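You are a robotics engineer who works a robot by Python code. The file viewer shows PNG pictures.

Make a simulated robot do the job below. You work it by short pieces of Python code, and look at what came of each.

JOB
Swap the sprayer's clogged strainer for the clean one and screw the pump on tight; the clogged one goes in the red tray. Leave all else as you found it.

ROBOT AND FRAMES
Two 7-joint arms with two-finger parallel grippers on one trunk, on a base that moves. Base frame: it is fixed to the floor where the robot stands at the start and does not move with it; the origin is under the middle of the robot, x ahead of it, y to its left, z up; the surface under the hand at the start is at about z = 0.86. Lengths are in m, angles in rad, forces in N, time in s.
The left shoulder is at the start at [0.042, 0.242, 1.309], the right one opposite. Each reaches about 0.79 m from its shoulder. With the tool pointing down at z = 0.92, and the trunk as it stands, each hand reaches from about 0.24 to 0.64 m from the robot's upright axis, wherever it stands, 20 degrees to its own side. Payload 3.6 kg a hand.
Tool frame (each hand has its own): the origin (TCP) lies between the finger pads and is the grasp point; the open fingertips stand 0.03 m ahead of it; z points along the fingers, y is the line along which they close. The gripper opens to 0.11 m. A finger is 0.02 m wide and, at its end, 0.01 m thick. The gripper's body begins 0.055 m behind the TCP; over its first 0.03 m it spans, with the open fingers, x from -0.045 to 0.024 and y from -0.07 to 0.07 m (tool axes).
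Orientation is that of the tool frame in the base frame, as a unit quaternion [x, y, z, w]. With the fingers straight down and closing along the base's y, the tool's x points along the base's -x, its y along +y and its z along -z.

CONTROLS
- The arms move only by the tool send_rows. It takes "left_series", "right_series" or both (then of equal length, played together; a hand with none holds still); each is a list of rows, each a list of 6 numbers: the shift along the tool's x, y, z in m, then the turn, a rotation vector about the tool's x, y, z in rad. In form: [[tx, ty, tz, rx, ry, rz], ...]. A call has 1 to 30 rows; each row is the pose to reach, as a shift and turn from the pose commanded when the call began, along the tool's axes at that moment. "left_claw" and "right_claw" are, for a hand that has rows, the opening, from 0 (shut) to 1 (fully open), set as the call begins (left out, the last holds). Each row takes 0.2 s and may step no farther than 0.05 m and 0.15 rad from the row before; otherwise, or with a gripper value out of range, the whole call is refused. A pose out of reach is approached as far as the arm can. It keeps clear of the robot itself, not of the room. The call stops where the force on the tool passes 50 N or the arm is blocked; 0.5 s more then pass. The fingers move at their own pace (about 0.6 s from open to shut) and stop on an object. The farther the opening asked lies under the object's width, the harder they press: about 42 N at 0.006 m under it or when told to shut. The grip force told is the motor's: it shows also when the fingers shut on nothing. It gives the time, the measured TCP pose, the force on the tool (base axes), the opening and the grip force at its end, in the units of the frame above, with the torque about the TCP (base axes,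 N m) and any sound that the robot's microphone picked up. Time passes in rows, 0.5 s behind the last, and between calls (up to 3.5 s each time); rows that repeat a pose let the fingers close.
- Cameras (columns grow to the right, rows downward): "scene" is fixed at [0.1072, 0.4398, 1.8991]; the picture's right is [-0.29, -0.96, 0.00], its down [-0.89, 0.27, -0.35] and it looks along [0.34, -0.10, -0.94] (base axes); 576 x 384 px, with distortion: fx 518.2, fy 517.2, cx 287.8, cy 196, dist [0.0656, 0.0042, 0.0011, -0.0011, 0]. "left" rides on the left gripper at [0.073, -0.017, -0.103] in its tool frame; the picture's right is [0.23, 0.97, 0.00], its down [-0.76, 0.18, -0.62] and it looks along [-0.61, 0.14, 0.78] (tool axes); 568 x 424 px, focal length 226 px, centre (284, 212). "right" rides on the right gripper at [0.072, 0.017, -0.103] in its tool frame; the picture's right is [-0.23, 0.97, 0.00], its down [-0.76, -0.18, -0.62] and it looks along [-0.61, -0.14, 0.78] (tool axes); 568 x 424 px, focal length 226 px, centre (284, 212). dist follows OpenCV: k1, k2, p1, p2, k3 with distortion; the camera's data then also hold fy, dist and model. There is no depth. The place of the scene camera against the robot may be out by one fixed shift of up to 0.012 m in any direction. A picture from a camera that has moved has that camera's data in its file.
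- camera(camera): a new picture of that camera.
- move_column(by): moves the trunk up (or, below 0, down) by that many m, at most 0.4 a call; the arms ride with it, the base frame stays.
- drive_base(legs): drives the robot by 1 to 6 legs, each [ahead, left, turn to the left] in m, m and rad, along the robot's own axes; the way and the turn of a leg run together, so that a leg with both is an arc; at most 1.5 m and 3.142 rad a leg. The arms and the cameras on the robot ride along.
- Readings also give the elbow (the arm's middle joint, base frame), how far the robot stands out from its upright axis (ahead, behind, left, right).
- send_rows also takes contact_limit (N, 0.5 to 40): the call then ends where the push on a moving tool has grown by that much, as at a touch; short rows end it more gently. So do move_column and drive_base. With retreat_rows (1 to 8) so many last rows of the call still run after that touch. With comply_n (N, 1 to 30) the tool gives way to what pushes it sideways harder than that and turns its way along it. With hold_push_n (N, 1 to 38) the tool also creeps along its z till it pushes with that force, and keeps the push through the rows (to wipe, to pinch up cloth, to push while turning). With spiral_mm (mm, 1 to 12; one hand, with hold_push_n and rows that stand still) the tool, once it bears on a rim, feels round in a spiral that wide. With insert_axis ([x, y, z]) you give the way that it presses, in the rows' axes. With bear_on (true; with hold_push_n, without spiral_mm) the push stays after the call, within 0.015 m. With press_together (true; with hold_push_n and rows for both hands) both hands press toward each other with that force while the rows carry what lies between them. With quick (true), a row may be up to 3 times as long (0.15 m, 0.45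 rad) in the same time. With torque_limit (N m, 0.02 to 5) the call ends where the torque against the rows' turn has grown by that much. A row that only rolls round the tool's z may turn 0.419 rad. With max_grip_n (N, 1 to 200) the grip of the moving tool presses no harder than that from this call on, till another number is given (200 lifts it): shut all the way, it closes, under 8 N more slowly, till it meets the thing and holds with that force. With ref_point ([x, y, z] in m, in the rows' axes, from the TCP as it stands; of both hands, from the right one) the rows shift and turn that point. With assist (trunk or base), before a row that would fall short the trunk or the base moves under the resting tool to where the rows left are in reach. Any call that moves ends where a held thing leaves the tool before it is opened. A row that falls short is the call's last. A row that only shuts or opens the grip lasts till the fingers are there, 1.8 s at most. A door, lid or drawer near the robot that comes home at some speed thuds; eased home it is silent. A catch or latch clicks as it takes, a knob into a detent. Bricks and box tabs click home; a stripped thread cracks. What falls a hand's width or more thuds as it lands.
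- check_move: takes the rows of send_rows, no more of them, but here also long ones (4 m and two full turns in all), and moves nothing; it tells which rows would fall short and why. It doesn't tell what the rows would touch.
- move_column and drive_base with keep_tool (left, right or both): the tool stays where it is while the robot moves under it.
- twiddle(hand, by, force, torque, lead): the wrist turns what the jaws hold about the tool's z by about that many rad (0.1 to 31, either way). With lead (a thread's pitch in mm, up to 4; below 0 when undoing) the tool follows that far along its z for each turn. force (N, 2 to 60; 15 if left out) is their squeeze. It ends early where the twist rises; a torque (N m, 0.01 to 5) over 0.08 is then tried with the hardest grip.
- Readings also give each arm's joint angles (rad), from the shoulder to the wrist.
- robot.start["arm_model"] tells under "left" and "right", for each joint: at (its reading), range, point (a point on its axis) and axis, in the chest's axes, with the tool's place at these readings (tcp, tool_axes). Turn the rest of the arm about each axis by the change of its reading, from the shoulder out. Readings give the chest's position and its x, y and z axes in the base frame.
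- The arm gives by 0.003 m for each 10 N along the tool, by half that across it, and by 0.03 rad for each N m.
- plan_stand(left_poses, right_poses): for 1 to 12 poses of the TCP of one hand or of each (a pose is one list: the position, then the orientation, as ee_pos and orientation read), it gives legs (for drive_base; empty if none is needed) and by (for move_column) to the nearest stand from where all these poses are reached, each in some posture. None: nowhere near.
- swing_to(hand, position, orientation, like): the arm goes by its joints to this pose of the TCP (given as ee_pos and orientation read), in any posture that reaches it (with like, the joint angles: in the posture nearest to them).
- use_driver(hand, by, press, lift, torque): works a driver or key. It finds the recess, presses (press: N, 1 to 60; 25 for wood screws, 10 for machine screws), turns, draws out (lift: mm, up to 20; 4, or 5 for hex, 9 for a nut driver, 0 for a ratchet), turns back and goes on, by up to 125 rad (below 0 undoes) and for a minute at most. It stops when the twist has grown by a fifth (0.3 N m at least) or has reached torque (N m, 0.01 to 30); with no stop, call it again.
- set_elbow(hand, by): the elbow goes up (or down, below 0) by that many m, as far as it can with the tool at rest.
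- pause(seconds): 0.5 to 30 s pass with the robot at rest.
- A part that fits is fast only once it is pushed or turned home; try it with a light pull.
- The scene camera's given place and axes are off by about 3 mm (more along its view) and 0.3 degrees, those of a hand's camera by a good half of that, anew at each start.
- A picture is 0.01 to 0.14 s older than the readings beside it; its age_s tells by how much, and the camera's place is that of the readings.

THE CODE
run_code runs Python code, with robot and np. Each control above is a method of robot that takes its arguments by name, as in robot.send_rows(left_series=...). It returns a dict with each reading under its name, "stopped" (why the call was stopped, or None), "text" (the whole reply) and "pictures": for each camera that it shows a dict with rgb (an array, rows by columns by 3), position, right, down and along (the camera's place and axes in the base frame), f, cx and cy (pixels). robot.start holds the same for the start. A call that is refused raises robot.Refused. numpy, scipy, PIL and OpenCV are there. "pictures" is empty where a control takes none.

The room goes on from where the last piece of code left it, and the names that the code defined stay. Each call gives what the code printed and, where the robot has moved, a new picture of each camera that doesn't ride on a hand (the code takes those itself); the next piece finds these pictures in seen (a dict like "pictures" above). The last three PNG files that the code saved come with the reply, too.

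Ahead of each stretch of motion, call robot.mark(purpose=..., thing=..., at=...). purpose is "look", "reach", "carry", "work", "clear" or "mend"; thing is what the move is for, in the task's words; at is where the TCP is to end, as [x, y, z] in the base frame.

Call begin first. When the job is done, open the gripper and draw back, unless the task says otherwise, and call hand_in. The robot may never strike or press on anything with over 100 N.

Request:
begin()

```text
The code runs in /workdir/runs/start0.
t: 0.0
left_ee_pos: [0.308, 0.4714, 1.2317]
left_orientation: [0.0, 1.0, 0.001, -0.001]
left_contact_force: [1.2, 0.0, 0.2]
left_ft_torque: [0.01, -0.03, 0.02]
left_opening: 0.11
left_grip_force: 0.1
left_joint angles: [-0.435, 1.504, 0.929, 2.019, 2.798, -2.627, 1.52]
left_elbow: [0.0592, 0.5526, 1.3028]
right_ee_pos: [0.4116, 0.0036, 1.2295]
right_orientation: [0.0, 1.0, 0.0, 0.0]
right_contact_force: [-0.2, 0.4, 0.1]
right_ft_torque: [0.02, -0.01, -0.01]
right_opening: 0.1099
right_grip_force: 0.1
right_joint angles: [2.039, 0.197, -1.712, 1.616, -1.742, 1.813, -2.335]
right_elbow: [0.3316, -0.2758, 1.4316]
trunk travel left (down, up): [-0.423, 0.34]
robot x, y, heading: [-0.0022, 0.004, -0.001]
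stands out: [0.471, 0.27, 0.618, 0.333]
chest position: [0.0223, -0.0001, 1.3094]
chest axes: [[0.9982, 0.0, -0.0602], [0.0, 1.0, -0.0002], [0.0602, 0.0002, 0.9982]]
at 0 s; pictures: scene
```

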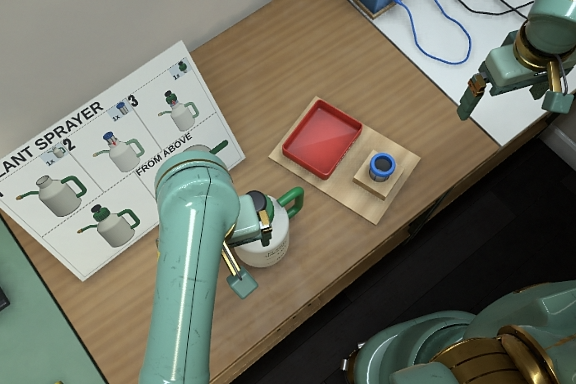

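```python
from PIL import Image
import numpy as np
print(robot.start.keys())
def save(p,name,scale=1):
    im=Image.fromarray(np.asarray(p['rgb']).astype(np.uint8))
    if scale!=1: im=im.resize((int(im.width*scale),int(im.height*scale)),Image.LANCZOS)
    im.save(name)
P={}
for c in ['scene','left','right']:
    r=robot.camera(camera=c)
    p=r['pictures'][c]; P[c]=p
    print(c,{k:v for k,v in p.items() if k!='rgb'})
    save(p,c+'.png',2)
print(robot.start['arm_model'])
print(r['text'])
```

```text
dict_keys(['stopped', 'text', 't', 'left_ee_pos', 'left_orientation', 'left_contact_force', 'left_ft_torque', 'left_opening', 'left_grip_force', 'left_joint angles', 'left_elbow', 'right_ee_pos', 'right_orientation', 'right_contact_force', 'right_ft_torque', 'right_opening', 'right_grip_force', 'right_joint angles', 'right_elbow', 'trunk travel left (down, up)', 'robot x, y, heading', 'stands out', 'chest position', 'chest axes', 'pictures', 'arm_model'])
scene {'position': array([0.1072, 0.4398, 1.8991]), 'right': array([-0.2932, -0.956 ,  0.    ]), 'down': array([-0.8946,  0.2744, -0.3527]), 'along': array([ 0.3372, -0.1034, -0.9357]), 'f': 518.2, 'cx': 287.8, 'cy': 196.0, 'fy': 517.2, 'dist': array([ 0.0656,  0.0042,  0.0011, -0.0011,  0.    ]), 'model': 'radial', 'age_s': 0.117}
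left {'position': array([0.2342, 0.4536, 1.3361]), 'right': array([-2.276e-01,  9.738e-01, -1.000e-04]), 'down': array([0.7599, 0.1777, 0.6253]), 'along': array([ 0.6089,  0.1422, -0.7805]), 'f': 226.5, 'cx': 284.0, 'cy': 212.0, 'age_s': 0.099}
right {'position': array([0.3408, 0.0205, 1.3327]), 'right': array([ 0.2283,  0.9736, -0.0015]), 'down': array([ 0.7616, -0.1776,  0.6233]), 'along': array([ 0.6065, -0.1434, -0.782 ]), 'f': 226.5, 'cx': 284.0, 'cy': 212.0, 'age_s': 0.084}
{'left': {'at': [-0.43424, 1.50412, 0.92834, 2.01952, 2.79724, -2.6269, 1.51966], 'range': [[-1.15192, 2.96706], [-0.40143, 2.56563], [-2.56563, 2.56563], [0.03491, 2.51327], [-2.86234, 2.86234], [-2.86234, 2.86234], [-3.00197, 3.00197]], 'point': [[0.0195, 0.1734, 0.0003], [0.0195, 0.2414, 0.0003], [0.0169, 0.3348, -0.0053], [0.0364, 0.5543, -0.0047], [0.1209, 0.5457, 0.0414], [0.2785, 0.4703, 0.13], [0.2819, 0.4704, 0.0751]], 'axis': [[0.0, -1.0, -0.0002], [0.9074, 0.0001, -0.4203], [0.028, -0.9978, 0.0602], [0.4752, -0.0397, -0.879], [-0.8045, 0.3849, -0.4524], [-0.8939, -0.0446, 0.446], [-0.0615, -0.0011, 0.9981]], 'slides': [False, False, False, False, False, False, False], 'tcp': [0.2901, 0.4705, -0.0597], 'tool_axes': [[-0.9981, 0.0001, -0.0614], [0.0001, 1.0, 0.0011], [0.0615, 0.0011, -0.9981]]}, 'right': {'at': [2.03924, 0.19722, -1.71164, 1.61548, -1.74131, 1.81392, -2.33473], 'range': [[-1.15192, 2.96706], [-0.40143, 2.56563], [-2.56563, 2.56563], [0.03491, 2.51327], [-2.86234, 2.86234], [-2.86234, 2.86234], [-3.00197, 3.00197]], 'point': [[0.0195, -0.174, 0.0002], [0.0195, -0.242, 0.0002], [0.1014, -0.2603, 0.0416], [0.2993, -0.2748, 0.1373], [0.3433, -0.1891, 0.1449], [0.3819, 0.0026, 0.1337], [0.3852, 0.0026, 0.0788]], 'axis': [[0.0, -1.0, -0.0002], [0.4518, 0.0002, -0.8921], [0.8748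, -0.196, 0.443], [-0.4228, 0.1374, 0.8957], [0.1971, 0.9787, -0.0571], [-0.5942, 0.5994, -0.5364], [0.0602, 0.0008, -0.9982]], 'slides': [False, False, False, False, False, False, False], 'tcp': [0.3933, 0.0028, -0.0559], 'tool_axes': [[-0.9982, -0.0001, -0.0602], [-0.0002, 1.0, 0.0008], [0.0602, 0.0008, -0.9982]]}}
taken
at 0 s; pictures: scene.png, left.png, right.png
```

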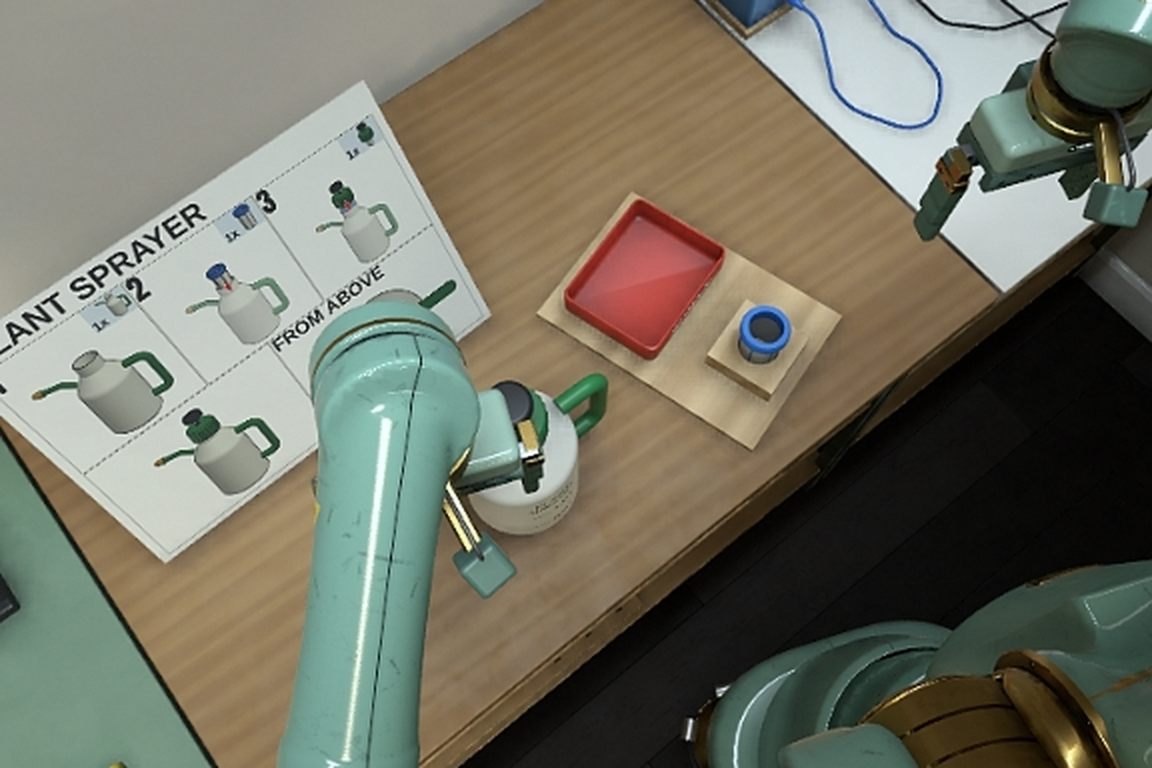

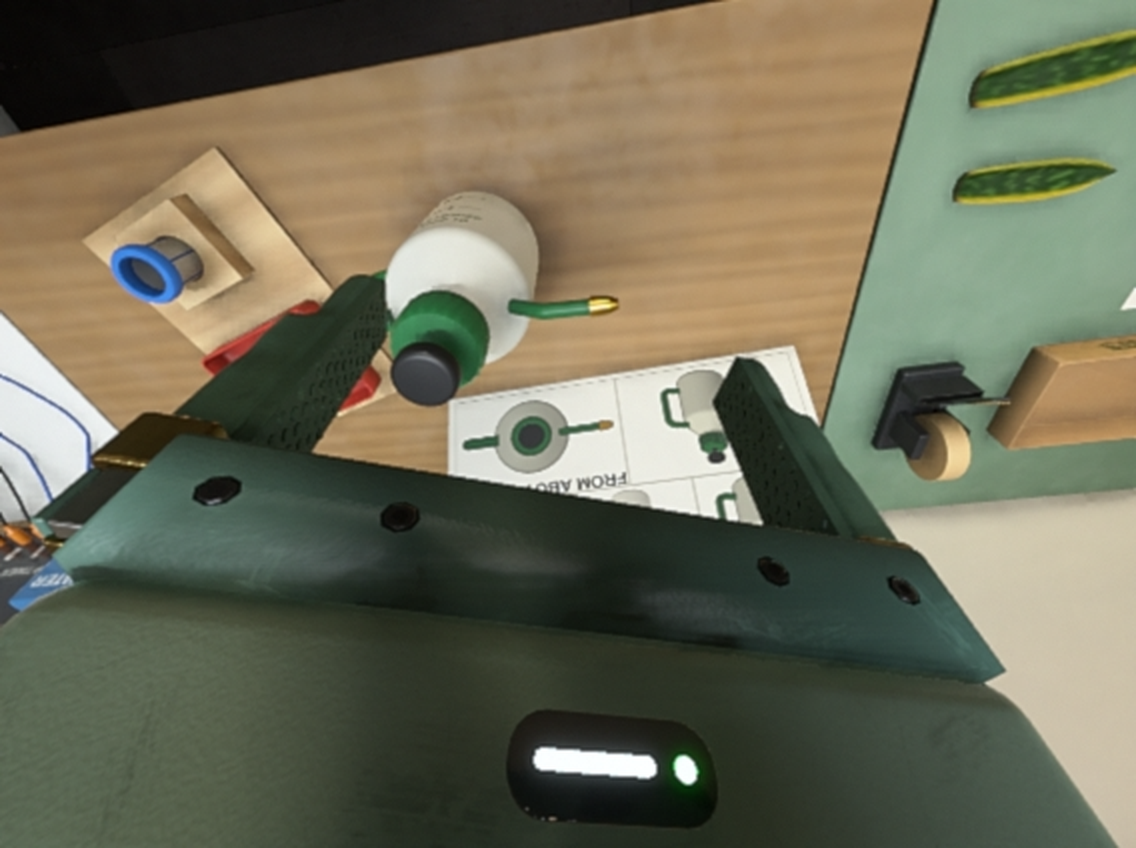

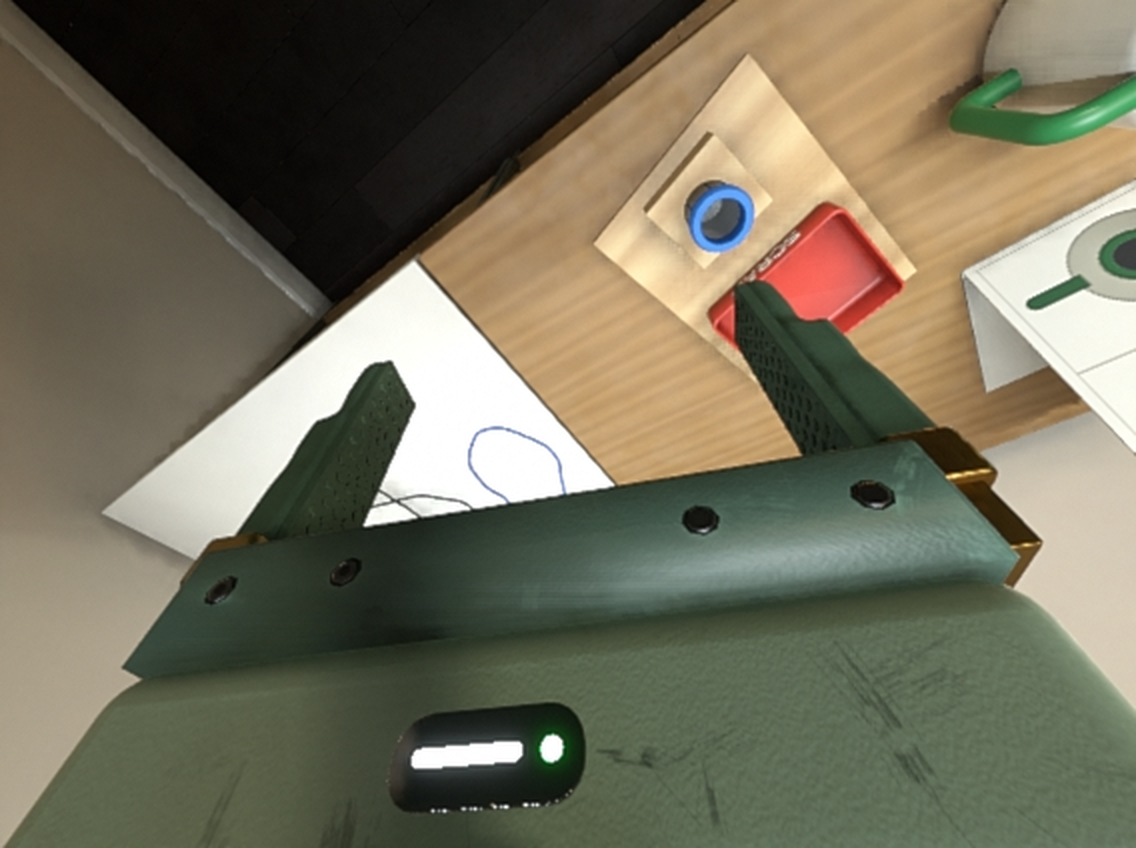

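```python
import cv2
from scipy.spatial.transform import Rotation as Rot
def crop(p,box,name,scale=6,grid=True,rot=False):
    x0,y0,x1,y1=box
    a=np.asarray(p['rgb']).astype(np.uint8)[y0:y1,x0:x1]
    a=cv2.resize(a,None,fx=scale,fy=scale,interpolation=cv2.INTER_CUBIC)
    a=np.ascontiguousarray(a)
    if grid:
        for x in range((x0//10+1)*10,x1,10):
            X=int((x-x0+0.5)*scale); cv2.line(a,(X,0),(X,8),(255,255,0),1)
            if x%20==0: cv2.putText(a,str(x),(X-12,20),0,0.4,(255,255,0),1)
        for y in range((y0//10+1)*10,y1,10):
            Y=int((y-y0+0.5)*scale); cv2.line(a,(0,Y),(8,Y),(255,255,0),1)
            if y%20==0: cv2.putText(a,str(y),(10,Y+4),0,0.4,(255,255,0),1)
    if rot: a=a[::-1,::-1]
    Image.fromarray(a).save(name)
def KD(p):
    K=np.array([[p['f'],0,p['cx']],[0,p.get('fy',p['f']),p['cy']],[0,0,1.]])
    return K,np.array(p.get('dist',np.zeros(5)),float)
def CR(p):
    M=np.array([p['right'],p['down'],p['along']],float)
    u,s,v=np.linalg.svd(M); return u@v
def ray(p,u,v):
    K,D=KD(p)
    n=cv2.undistortPoints(np.array([[[u,v]]],float),K,D)[0,0]
    d=CR(p).T@np.array([n[0],n[1],1]); return np.array(p['position'],float),d/np.linalg.norm(d)
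def onz(p,u,v,z):
    o,d=ray(p,u,v); return o+d*(z-o[2])/d[2]
def proj(p,X):
    K,D=KD(p); X=np.atleast_2d(np.array(X,float))
    c=(X-np.array(p['position']))@CR(p).T
    return cv2.projectPoints(c,np.zeros(3),np.zeros(3),K,D)[0][:,0]
def tri(*obs):
    A=np.zeros((3,3));b=np.zeros(3);rs=[]
    for p,u,v in obs:
        o,d=ray(p,u,v);M=np.eye(3)-np.outer(d,d);A+=M;b+=M@o;rs.append((o,M))
    X=np.linalg.solve(A,b)
    return X,[float(np.linalg.norm(M@(X-o))) for o,M in rs]
crop(P['scene'],(0,30,260,290),'a.png',5,False)
crop(P['left'],(160,80,330,220),'b.png',7)
crop(P['scene'],(220,85,440,280),'c.png',6)
```

```text
at 0 s; pictures: a.png, b.png, c.png
```

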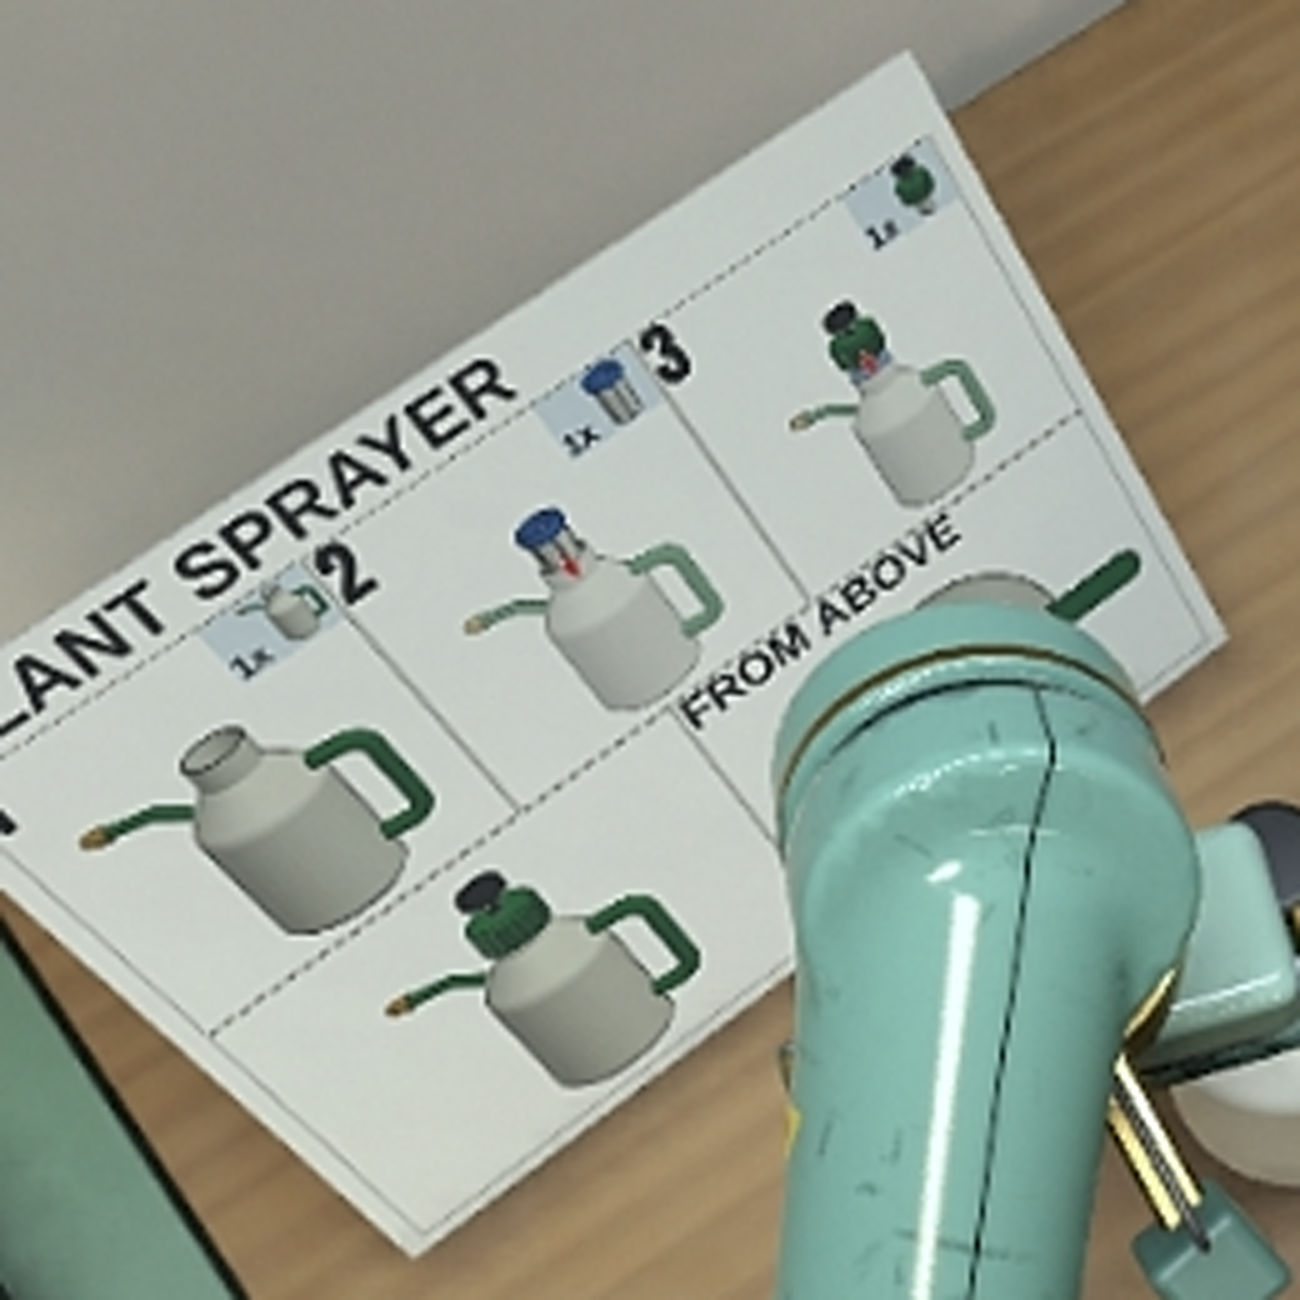

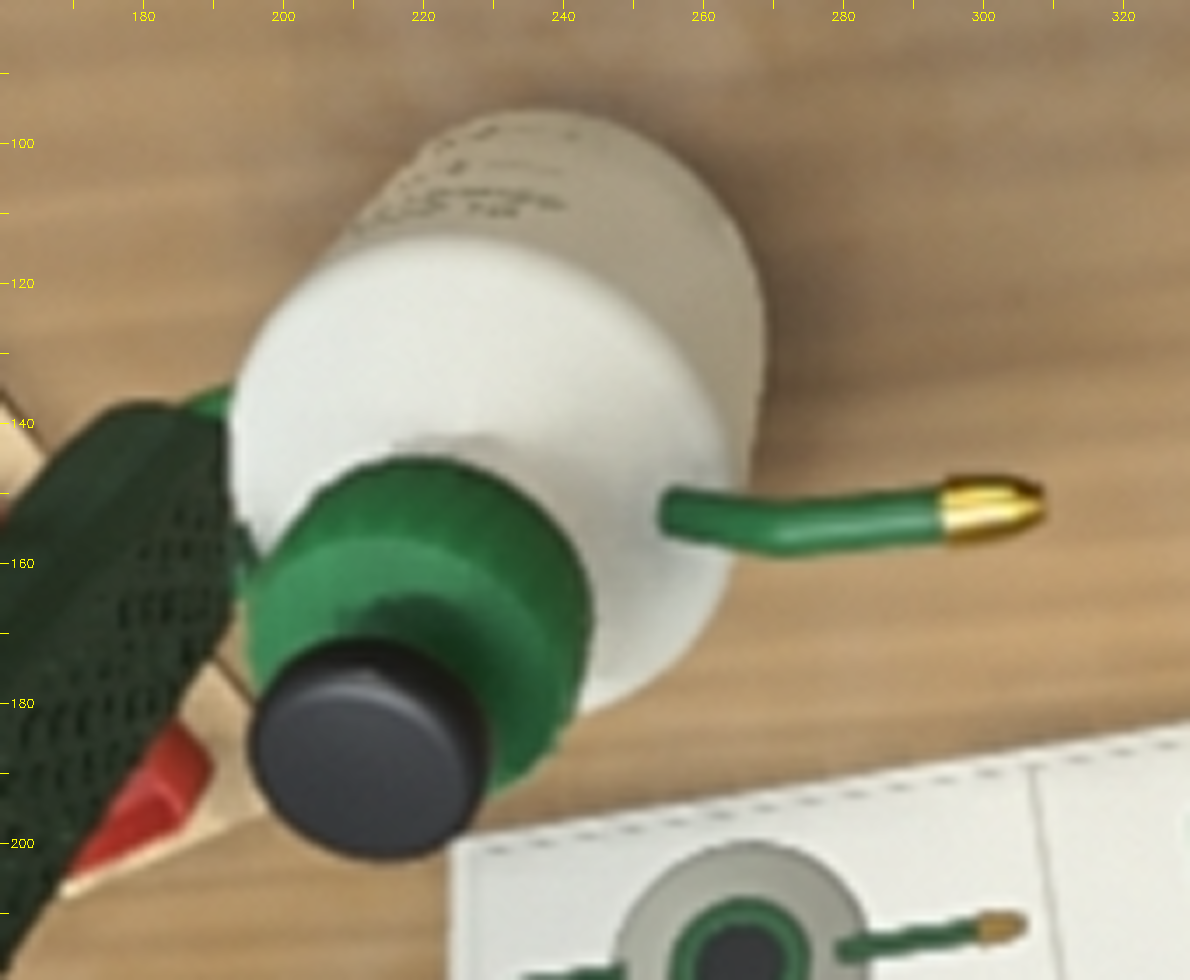

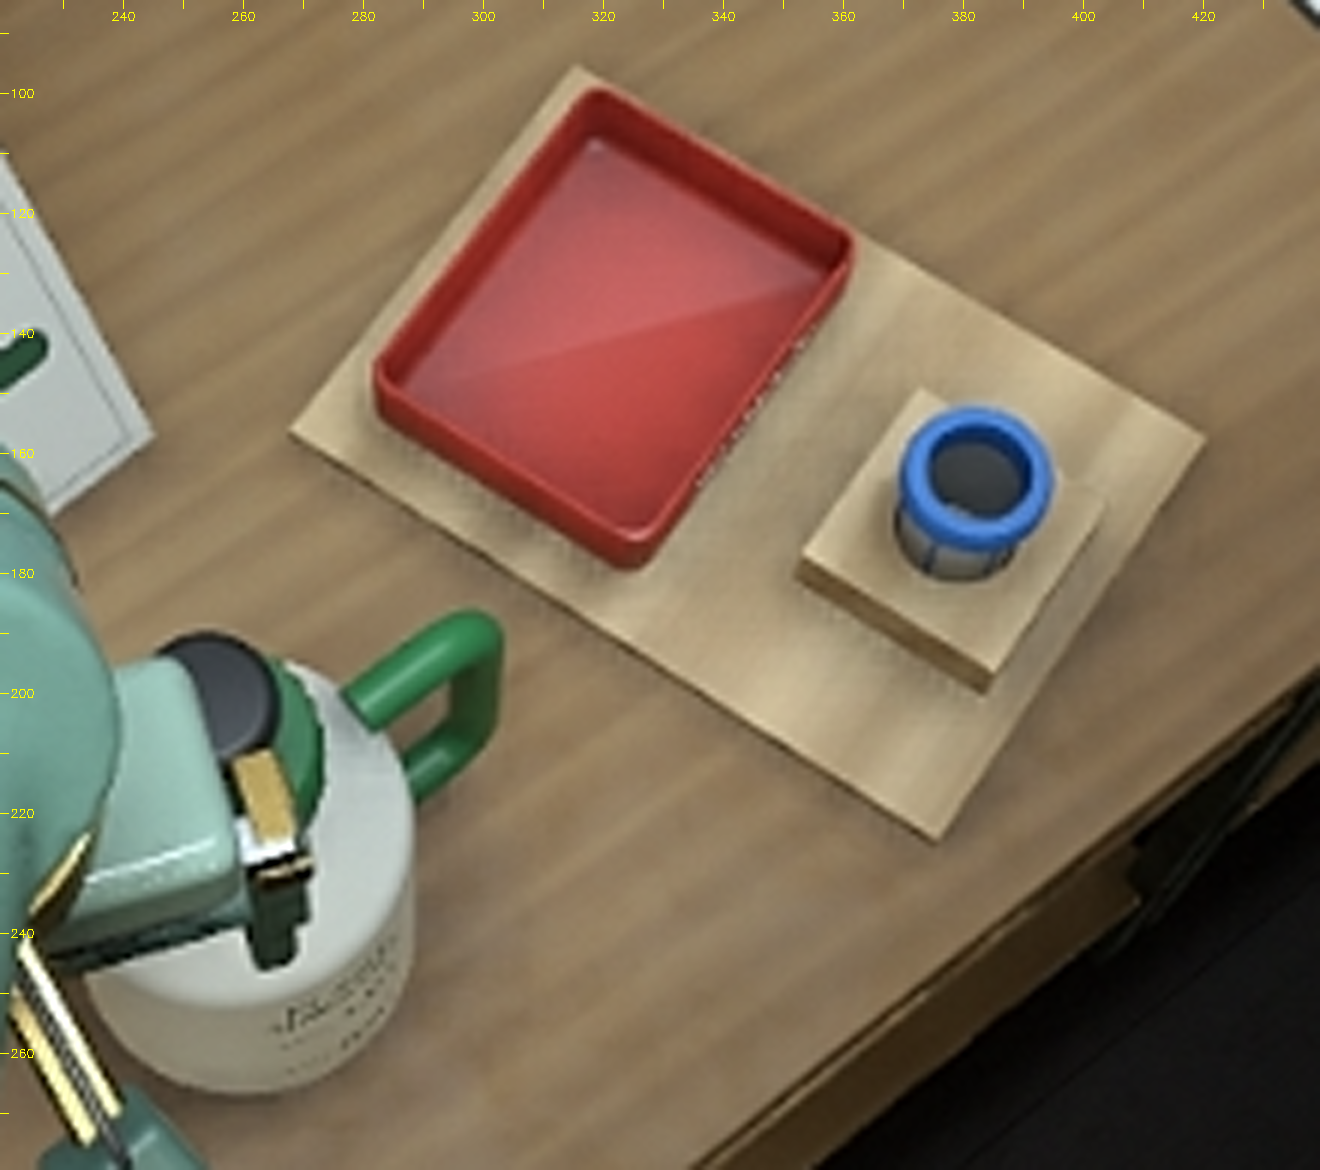

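```python
crop(P['right'],(285,15,470,195),'a.png',7)
crop(P['left'],(30,60,210,220),'b.png',7)
crop(P['right'],(455,0,568,110),'c.png',9)
S,L,R=P['scene'],P['left'],P['right']
print('board corners')
print(tri((S,375.7,224.5),(L,108,73.5),(R,374,27)))
print(tri((S,420.5,157.5),(L,41,120),(R,297,122)))
print(tri((S,267.5,156.5),(R,458,135.5)))
print('strainer top',tri((S,382.5,163),(L,70.5,137),(R,360,109)))
print('knob',tri((S,254.5,199.5),(L,212,189)))
```

```text
board corners
(array([0.36629656, 0.16332941, 0.86262254]), [0.004763945966841783, 0.004005543151543511, 0.0023414328566646984])
(array([0.48188796, 0.01573076, 0.86670531]), [0.0062373391013851144, 0.0036648737060869744, 0.003680451541847023])
(array([0.58974636, 0.33952813, 0.85471549]), [0.003055924449547741, 0.0030559244495480375])
strainer top (array([0.46576287, 0.12154222, 0.93660965]), [0.006791831644465106, 0.004578669957279606, 0.0028732338624875655])
knob (array([0.4040328 , 0.40371065, 1.10051817]), [0.0021838040203370377, 0.002183804020337112])
at 0 s; pictures: a.png, b.png, c.png
```

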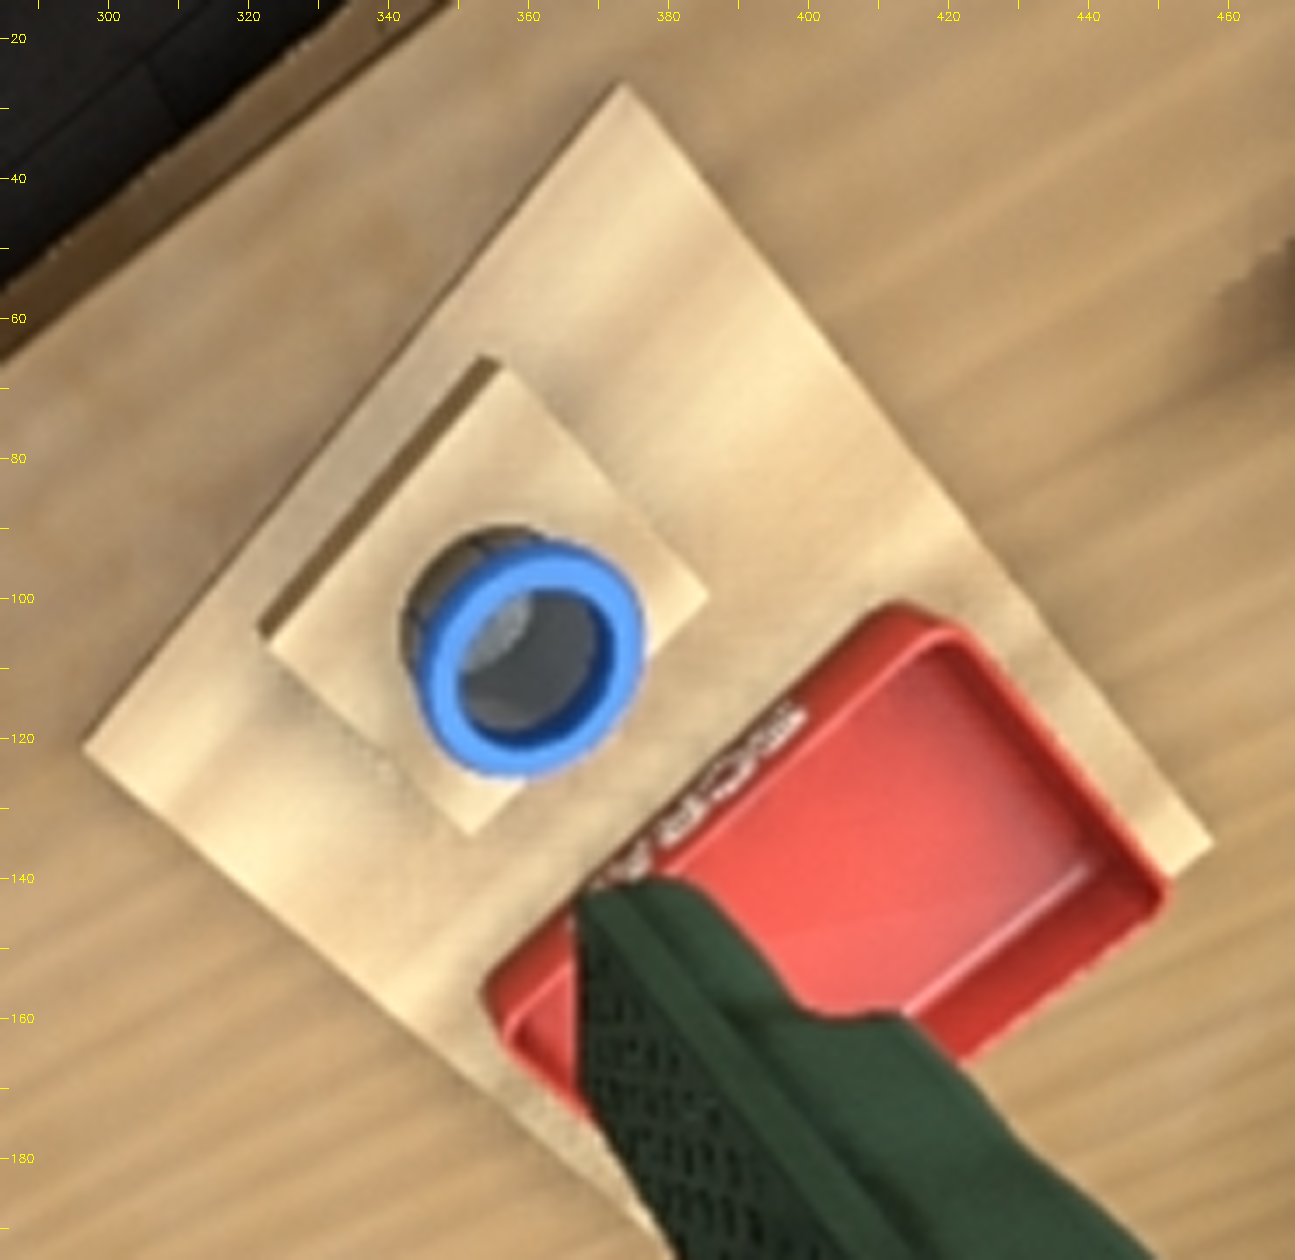

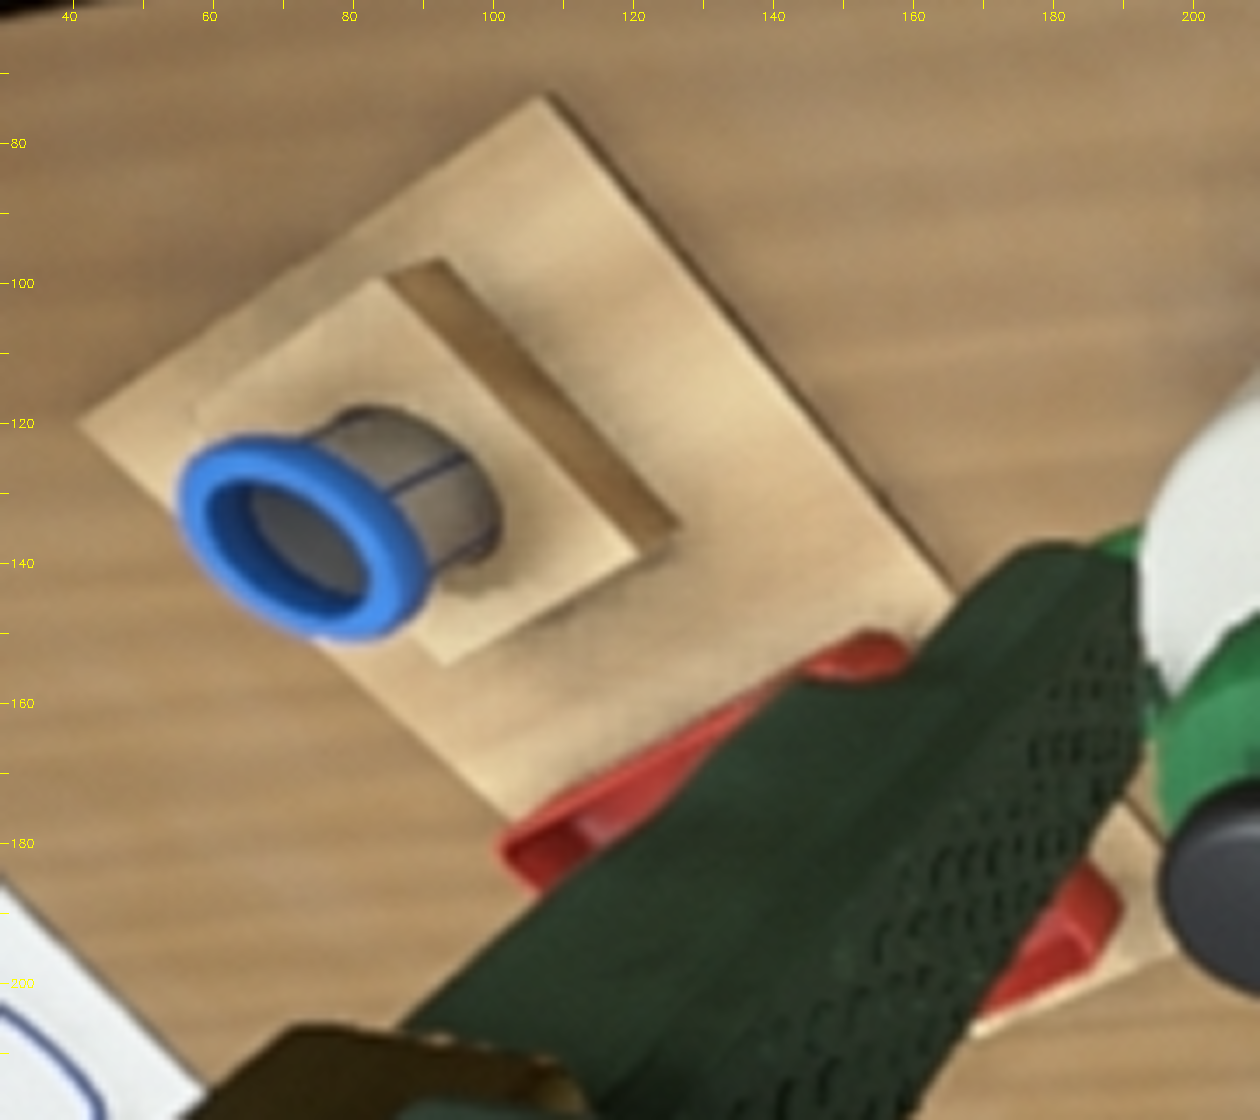

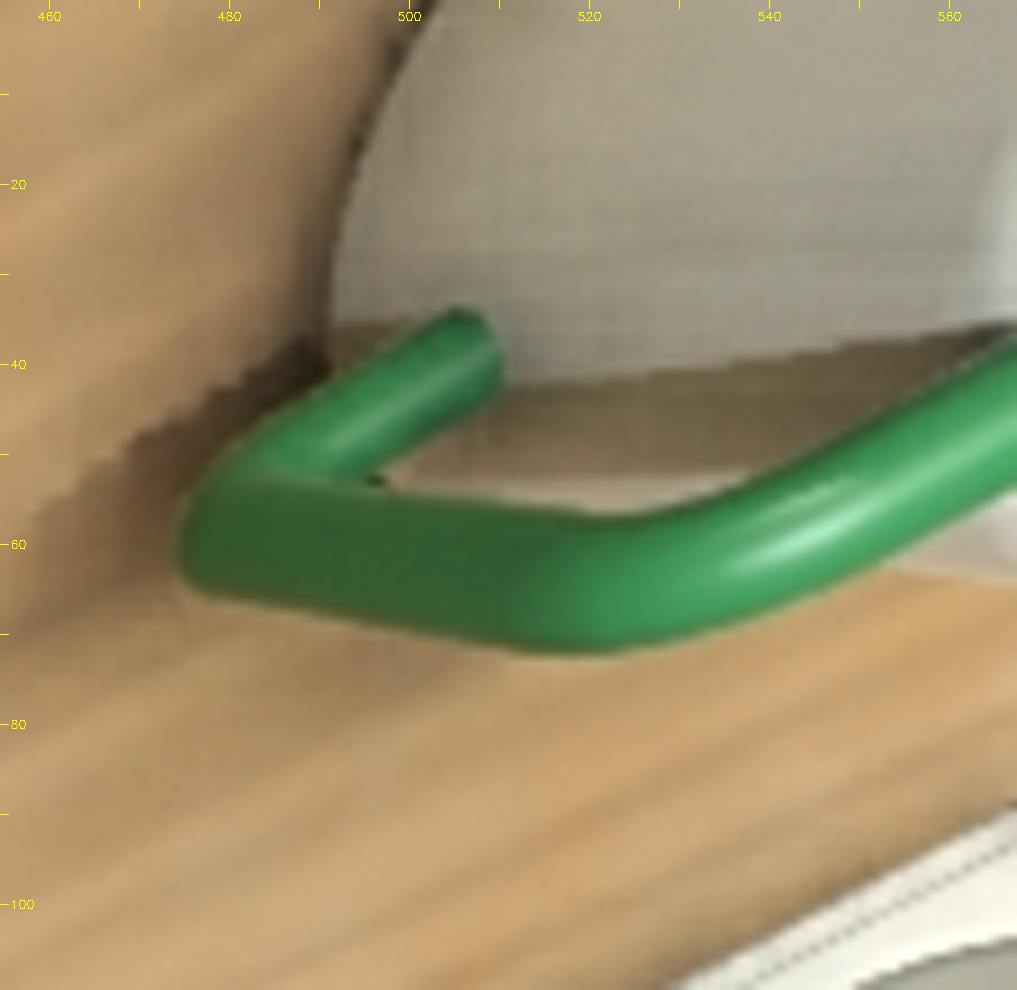

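```python
from scipy.optimize import least_squares
pts={'A':{'S':(375.7,223.8),'L':(107,73.3),'R':(373.7,26.5)},
'B':{'S':(420.5,157.5),'L':(40.5,120),'R':(296.3,121.3)},
'C':{'S':(267.5,156),'R':(458,135)},
'bn':{'S':(384.7,196.7),'L':(84,99.3),'R':(356.3,66.7)},
'bl':{'S':(353.2,176.5),'L':(120.8,138.7),'R':(385.8,99.5)},
'bf':{'S':(372.8,149),'L':(93,154.5),'R':(351.7,134)},
'bb':{'S':(383.5,200),'L':(92.3,96.3),'R':(353.3,65)},
'st':{'S':(382.7,163),'L':(70.5,137.7),'R':(361,110)},
'card':{'S':(245.3,157),'L':(223.8,199.3),'R':(480.5,136)},
'card2':{'S':(82.5,281),'L':(397,173)},
'tab':{'S':(500,146.5),'R':(208.5,128.5)},
}
def adj(p,d):
    q=dict(p); M=CR(p)@Rot.from_rotvec(d[3:]).as_matrix().T
    q['position']=np.array(p['position'])+d[:3]; q['right'],q['down'],q['along']=M; return q
C0={'S':S,'L':L,'R':R}
names=list(pts)
X0=np.array([tri(*[(C0[c],*uv) for c,uv in pts[n].items()])[0] for n in names])
def res(x):
    C={c:adj(C0[c],x[6*i:6*i+6]) for i,c in enumerate('SLR')}
    X=x[18:].reshape(-1,3); r=[]
    for n,Xn in zip(names,X):
        for c,uv in pts[n].items(): r+=list((proj(C[c],Xn)[0]-uv)/0.5)
    r+=list(x[:3]/0.007)+list(x[3:6]/0.005)
    for i in (1,2): r+=list(x[6*i:6*i+3]/0.0018)+list(x[6*i+3:6*i+6]/0.003)
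    return r
so=least_squares(res,np.r_[np.zeros(18),X0.ravel()],loss='soft_l1')
np.set_printoptions(precision=4,suppress=True,linewidth=150)
print(so.x[:18].reshape(3,6)); print(np.round(so.fun,1))
for n,X in zip(names,so.x[18:].reshape(-1,3)): print(n,X)
dS=so.x[:6]
S2,L2,R2=[adj(C0[c],so.x[6*i:6*i+6]) for i,c in enumerate('SLR')]
print('knob',tri((S2,254.5,199.5),(L2,212,189)))
```

```text
[[-0.0031 -0.0043  0.0089 -0.0021 -0.0008 -0.0006]
 [ 0.001  -0.0001 -0.0004  0.0003 -0.0005 -0.0005]
 [-0.0007  0.0004  0.0001  0.0001  0.0011  0.0015]]
[-0.3  0.6 -0.3  0.9 -0.3 -0.3 -0.1 -0.1 -0.  -0.3  0.1  0.2  0.   0.   0.   0.   0.9 -0.6  0.4 -0.2  0.2 -0.1 -0.3 -0.  -0.1 -0.2 -0.   0.1 -0.
 -0.2  0.  -0.2  0.1  0.  -0.3  0.2 -0.2  0.1 -0.1  0.   0.3  0.3  0.1  0.1  0.1  0.1 -0.  -0.4  0.1 -0.1 -0.  -0.3  0.   0.2 -0.1  0.1 -0.  -0.
 -0.  -0.  -0.4 -0.6  1.3 -0.4 -0.2 -0.1  0.6 -0.1 -0.2  0.1 -0.2 -0.2 -0.4  0.2  0.   0.   0.4  0.5]
A [0.3655 0.1603 0.8674]
B [0.481  0.0124 0.8686]
C [0.5843 0.3329 0.8662]
bn [0.4106 0.1261 0.8918]
bl [0.4727 0.1752 0.8926]
bf [0.5209 0.1131 0.8941]
bb [0.4104 0.1261 0.8699]
st [0.4652 0.1197 0.9412]
card [0.5978 0.3803 0.8641]
card2 [0.4214 0.7577 0.8836]
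tab [ 0.4545 -0.1637  0.8684]
knob (array([0.4098, 0.3992, 1.0915]), [0.0006806580150250424, 0.000680658015024978])
at 0 s; pictures: none, as the robot has not moved
```

```python
def cp(pl,x0,y0,s): return [(x0+X/s-0.5,y0+Y/s-0.5) for X,Y in pl]
E={'bot':[(L2,cp([(540,109),(600,120),(660,153),(720,210),(755,270),(480,120),(440,143)],160,80,7)),(S2,cp([(110,1025),(170,1075),(250,1094),(330,1072),(390,1010)],220,85,6)),(R2,cp([(435,5),(380,105),(345,200),(330,300)],455,0,9))],
'sh':[(L2,cp([(450,236),(380,247),(310,280),(260,335),(232,410),(530,248),(600,285),(670,350),(720,430),(715,610),(660,675),(600,708)],160,80,7)),(S2,cp([(150,985),(230,1004),(310,985),(380,925),(414,830),(395,750),(320,675)],220,85,6))],
'cl':[(L2,cp([(420,455),(360,467),(310,502),(480,466),(540,510),(580,570),(592,620)],160,80,7))],
'cu':[(L2,cp([(400,535),(330,543),(280,570),(248,630),(470,560),(530,610),(565,690),(545,760),(500,793)],160,80,7)),(S2,cp([(285,667),(310,700),(323,745)],220,85,6))],
'kt':[(L2,cp([(370,678),(300,690),(255,750),(280,815),(340,855),(400,860),(460,828),(472,770),(440,712)],160,80,7)),(S2,cp([(165,650),(210,632),(255,648),(275,695),(255,738),(230,750)],220,85,6))]}
def resf(x):
    cx,cy,rb,zs,rc,zcl,zcu,rk,zk,zb=x
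    par={'bot':(rb,zb),'sh':(rb,zs),'cl':(rc,zcl),'cu':(rc,zcu),'kt':(rk,zk)}
    r=[]
    for k,l in E.items():
        rr,z=par[k]
        for p,pl in l:
            for u,v in pl:
                X=onz(p,u,v,z); r.append((np.hypot(X[0]-cx,X[1]-cy)-rr)*1000)
    return r
so2=least_squares(resf,[.41,.40,.06,1.0,.033,1.03,1.06,.02,1.09,.865])
print(so2.x,np.round(so2.fun,1))
# strainer
Es={'o':[(R2,cp([(555,542),(615,565),(645,630),(620,710),(560,765),(500,778),(450,755)],285,15,7)),(L2,cp([(180,490),(195,550),(250,605),(320,640)],30,60,7)),(S2,cp([(975,405),(1030,425),(1053,475),(920,428),(902,470)],220,85,6))],
'i':[(R2,cp([(550,588),(600,605),(614,650),(590,712),(520,749),(470,725),(457,680),(490,615)],285,15,7)),(L2,cp([(207,505),(240,477),(300,495),(355,545),(370,590),(335,617),(270,595),(225,550)],30,60,7)),(S2,cp([(980,423),(1032,472),(980,520),(928,472)],220,85,6))]}
def resf2(x):
    r=[]
    for k,l in Es.items():
        for p,pl in l:
            for u,v in pl:
                X=onz(p,u,v,x[2]); r.append((np.hypot(X[0]-x[0],X[1]-x[1])-x[3 if k=='o' else 4])*1000)
    return r
so3=least_squares(resf2,[.465,.12,.94,.025,.018]);print(so3.x,np.round(so3.fun,1))
print('nozzle',[onz(L2,308.5,152,z) for z in (.98,1.0,1.02,1.04)])
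print('handle top corner',tri((S2,298.5,191),(R2,521,64.5)))
print('handle bottom corner',tri((S2,297.5,205),(R2,481,59)))
print('handle bottom root',tri((S2,287,215),(R2,506,38)))
print('tray',[onz(S2,u,v,0.90) for u,v in [(318.5,98),(362.5,124.5),(325,175.5),(281,146.5)]])
print(tri((S2,325,174.5),(R2,420.5,105)),tri((S2,282,147),(R2,451,141)),tri((S2,361.5,125),(R2,357,163),(L2,101,181.5)))
print('table edge',[onz(S2,u,v,0.864) for u,v in [(500,146.5),(210,383),(108,383),(0,215),(270,0)]])
print('card',tri((S2,82.5,281),(L2,397,173)), [onz(S2,181.5,40,z) for z in (1.0,1.05,1.1)])
```

```text
[0.4047 0.4011 0.058  0.9868 0.0302 1.0338 1.0689 0.019  1.1011 0.8668] [ 0.5  0.1 -0.7 -0.3  0.9 -0.  -0.8 -1.3 -1.   0.2  0.9  0.2  0.2  0.3  0.1 -0.6  0.7  0.1  0.  -0.3 -0.3  1.   0.2 -0.6 -0.   0.5  0.6  0.9 -1.5
  0.   0.5  0.3  0.5 -0.3 -1.1  0.2  0.1  0.9  0.4 -0.6 -0.4  0.8 -0.1 -0.8 -0.7 -0.8 -0.3 -0.2  0.4  0.3 -0.5 -0.7 -0.   2.1  0.6 -0.9 -0.6 -0.
  0.6  0.3  0.3  0.3  0.9 -1.5 -0.   0.8  0.6 -0.  -1.4]
[0.4656 0.1197 0.9402 0.0251 0.0177] [ 1.6  0.6 -0.1 -1.3 -0.9 -0.1  0.2 -1.2 -0.4 -0.5  0.4  0.2  0.5 -0.1  0.2  1.  -0.4  0.5  0.2  0.1  0.3  0.1  0.2 -0.4  0.5  0.2 -1.  -1.1 -0.
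  0.6  0.  -0.6  0.8  0.3  0.1 -0.4]
nozzle [array([0.3794, 0.5289, 0.98  ]), array([0.3713, 0.5246, 1.    ]), array([0.3632, 0.5204, 1.02  ]), array([0.3551, 0.5162, 1.04  ])]
handle top corner (array([0.4407, 0.309 , 0.9871]), [0.00010743071272430361, 0.00010743071272448622])
handle bottom corner (array([0.4405, 0.3097, 0.9102]), [0.0006036825005457988, 0.0006036825005457018])
handle bottom root (array([0.4226, 0.3366, 0.9132]), [0.0019245579050943369, 0.001924557905094184])
tray [array([0.6726, 0.187 , 0.9   ]), array([0.5807, 0.1158, 0.9   ]), array([0.4895, 0.2329, 0.9   ]), array([0.5819, 0.3021, 0.9   ])]
(array([0.4924, 0.2323, 0.9007]), [0.0008955651735043719, 0.00089556517350435]) (array([0.5785, 0.3005, 0.8994]), [0.001745769260374669, 0.0017457692603745482]) (array([0.5799, 0.1192, 0.9034]), [0.001152671045800056, 0.0006397073860349722, 0.0005823736741907025])
table edge [array([ 0.4559, -0.1662,  0.864 ]), array([0.1649, 0.5674, 0.864 ]), array([0.2226, 0.7476, 0.864 ]), array([0.6165, 0.9018, 0.864 ]), array([0.9941, 0.2061, 0.864 ])]
card (array([0.4214, 0.7578, 0.8835]), [0.00016420783182338633, 0.00016420783182322622]) [array([0.8321, 0.4428, 1.    ]), array([0.792 , 0.4424, 1.05  ]), array([0.7519, 0.442 , 1.1   ])]
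at 0 s; pictures: none, as the robot has not moved
```

```python
SP=np.array([0.4047,0.4011]); HB=np.array([0.4406,0.3093])
hd=np.r_[(HB-SP)/np.linalg.norm(HB-SP),0]
Z=np.array([0,0,1.])
def Rdown(yaw): return Rot.from_euler('z',yaw)*Rot.from_quat([0,1,0,0])
def Rhandle(tilt,hd=hd):
    z=-hd*np.cos(tilt)-Z*np.sin(tilt); x=Z*np.cos(tilt)-hd*np.sin(tilt); y=np.cross(z,x)
    return Rot.from_matrix(np.c_[x,y,z])
def pose(p,r): return list(map(float,p))+list(map(float,r.as_quat()))
lp=[pose([*SP,1.06],Rdown(0.38)),pose([*SP,1.2],Rdown(0.38))]
rp=[pose([*HB,0.975],Rhandle(0.7)),pose([*SP,1.07],Rdown(0.9)),pose([*SP,1.17],Rdown(0.9)),pose([0.57,0.21,0.95],Rdown(0.6)),pose([0.4656,0.1197,0.95],Rdown(0.6))]
print(robot.plan_stand(left_poses=lp,right_poses=rp))
for uv in [(342,366),(360,345),(400,318),(440,310),(470,316)]:
    print(uv,[ (onz(S2,*uv,z)[:2],round(float(np.linalg.norm(onz(S2,*uv,z)[:2])),3)) for z in (0.08,0.25)])
U=np.array([0.93,0.369,0]);U/=np.linalg.norm(U);V=np.cross(Z,U)
for uv in [(232,383),(330,295),(405,240),(410,238),(450,190)]:
    print('cab',uv,[round(float(onz(S2,*uv,z)@U),3) for z in (0,0.1,0.4,0.7,0.8)])
for uv in [(478,95),(556,86),(487,45),(567,25)]:
    print('leaf',[onz(L2,*uv,z) for z in (0.87,1.0,1.15)])
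crop(S,(200,150,576,384),'a.png',3)
```

```text
{'stopped': None, 'text': 'legs: [[0.0, 0.3, 0.0]]\nby: -0.2', 'legs': [[0.0, 0.3, 0.0]], 'by': -0.2, 'pictures': {}}
(342, 366) [(array([0.1319, 0.2344]), 0.269), (array([0.1293, 0.2531]), 0.284)]
(360, 345) [(array([0.1773, 0.154 ]), 0.235), (array([0.1704, 0.1802]), 0.248)]
(400, 318) [(array([ 0.2213, -0.0083]), 0.221), (array([0.2104, 0.033 ]), 0.213)]
(440, 310) [(array([ 0.207 , -0.1501]), 0.256), (array([ 0.1975, -0.0957]), 0.219)]
(470, 316) [(array([ 0.1593, -0.2399]), 0.288), (array([ 0.1542, -0.1771]), 0.235)]
cab (232, 383) [0.402, 0.394, 0.372, 0.349, 0.341]
cab (330, 295) [0.419, 0.411, 0.385, 0.36, 0.351]
cab (405, 240) [0.4, 0.393, 0.37, 0.348, 0.34]
cab (410, 238) [0.394, 0.387, 0.365, 0.344, 0.337]
cab (450, 190) [0.439, 0.43, 0.401, 0.373, 0.363]
leaf [array([0.2447, 0.8269, 0.87  ]), array([0.242 , 0.7227, 1.    ]), array([0.239 , 0.6024, 1.15  ])]
leaf [array([0.1997, 0.9542, 0.87  ]), array([0.2096, 0.8144, 1.    ]), array([0.2211, 0.6531, 1.15  ])]
leaf [array([0.1773, 0.7852, 0.87  ]), array([0.1935, 0.6926, 1.    ]), array([0.2121, 0.5857, 1.15  ])]
leaf [array([0.1269, 0.889 , 0.87  ]), array([0.1571, 0.7674, 1.    ]), array([0.192 , 0.6271, 1.15  ])]
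at 0 s; pictures: scene, a.png
```

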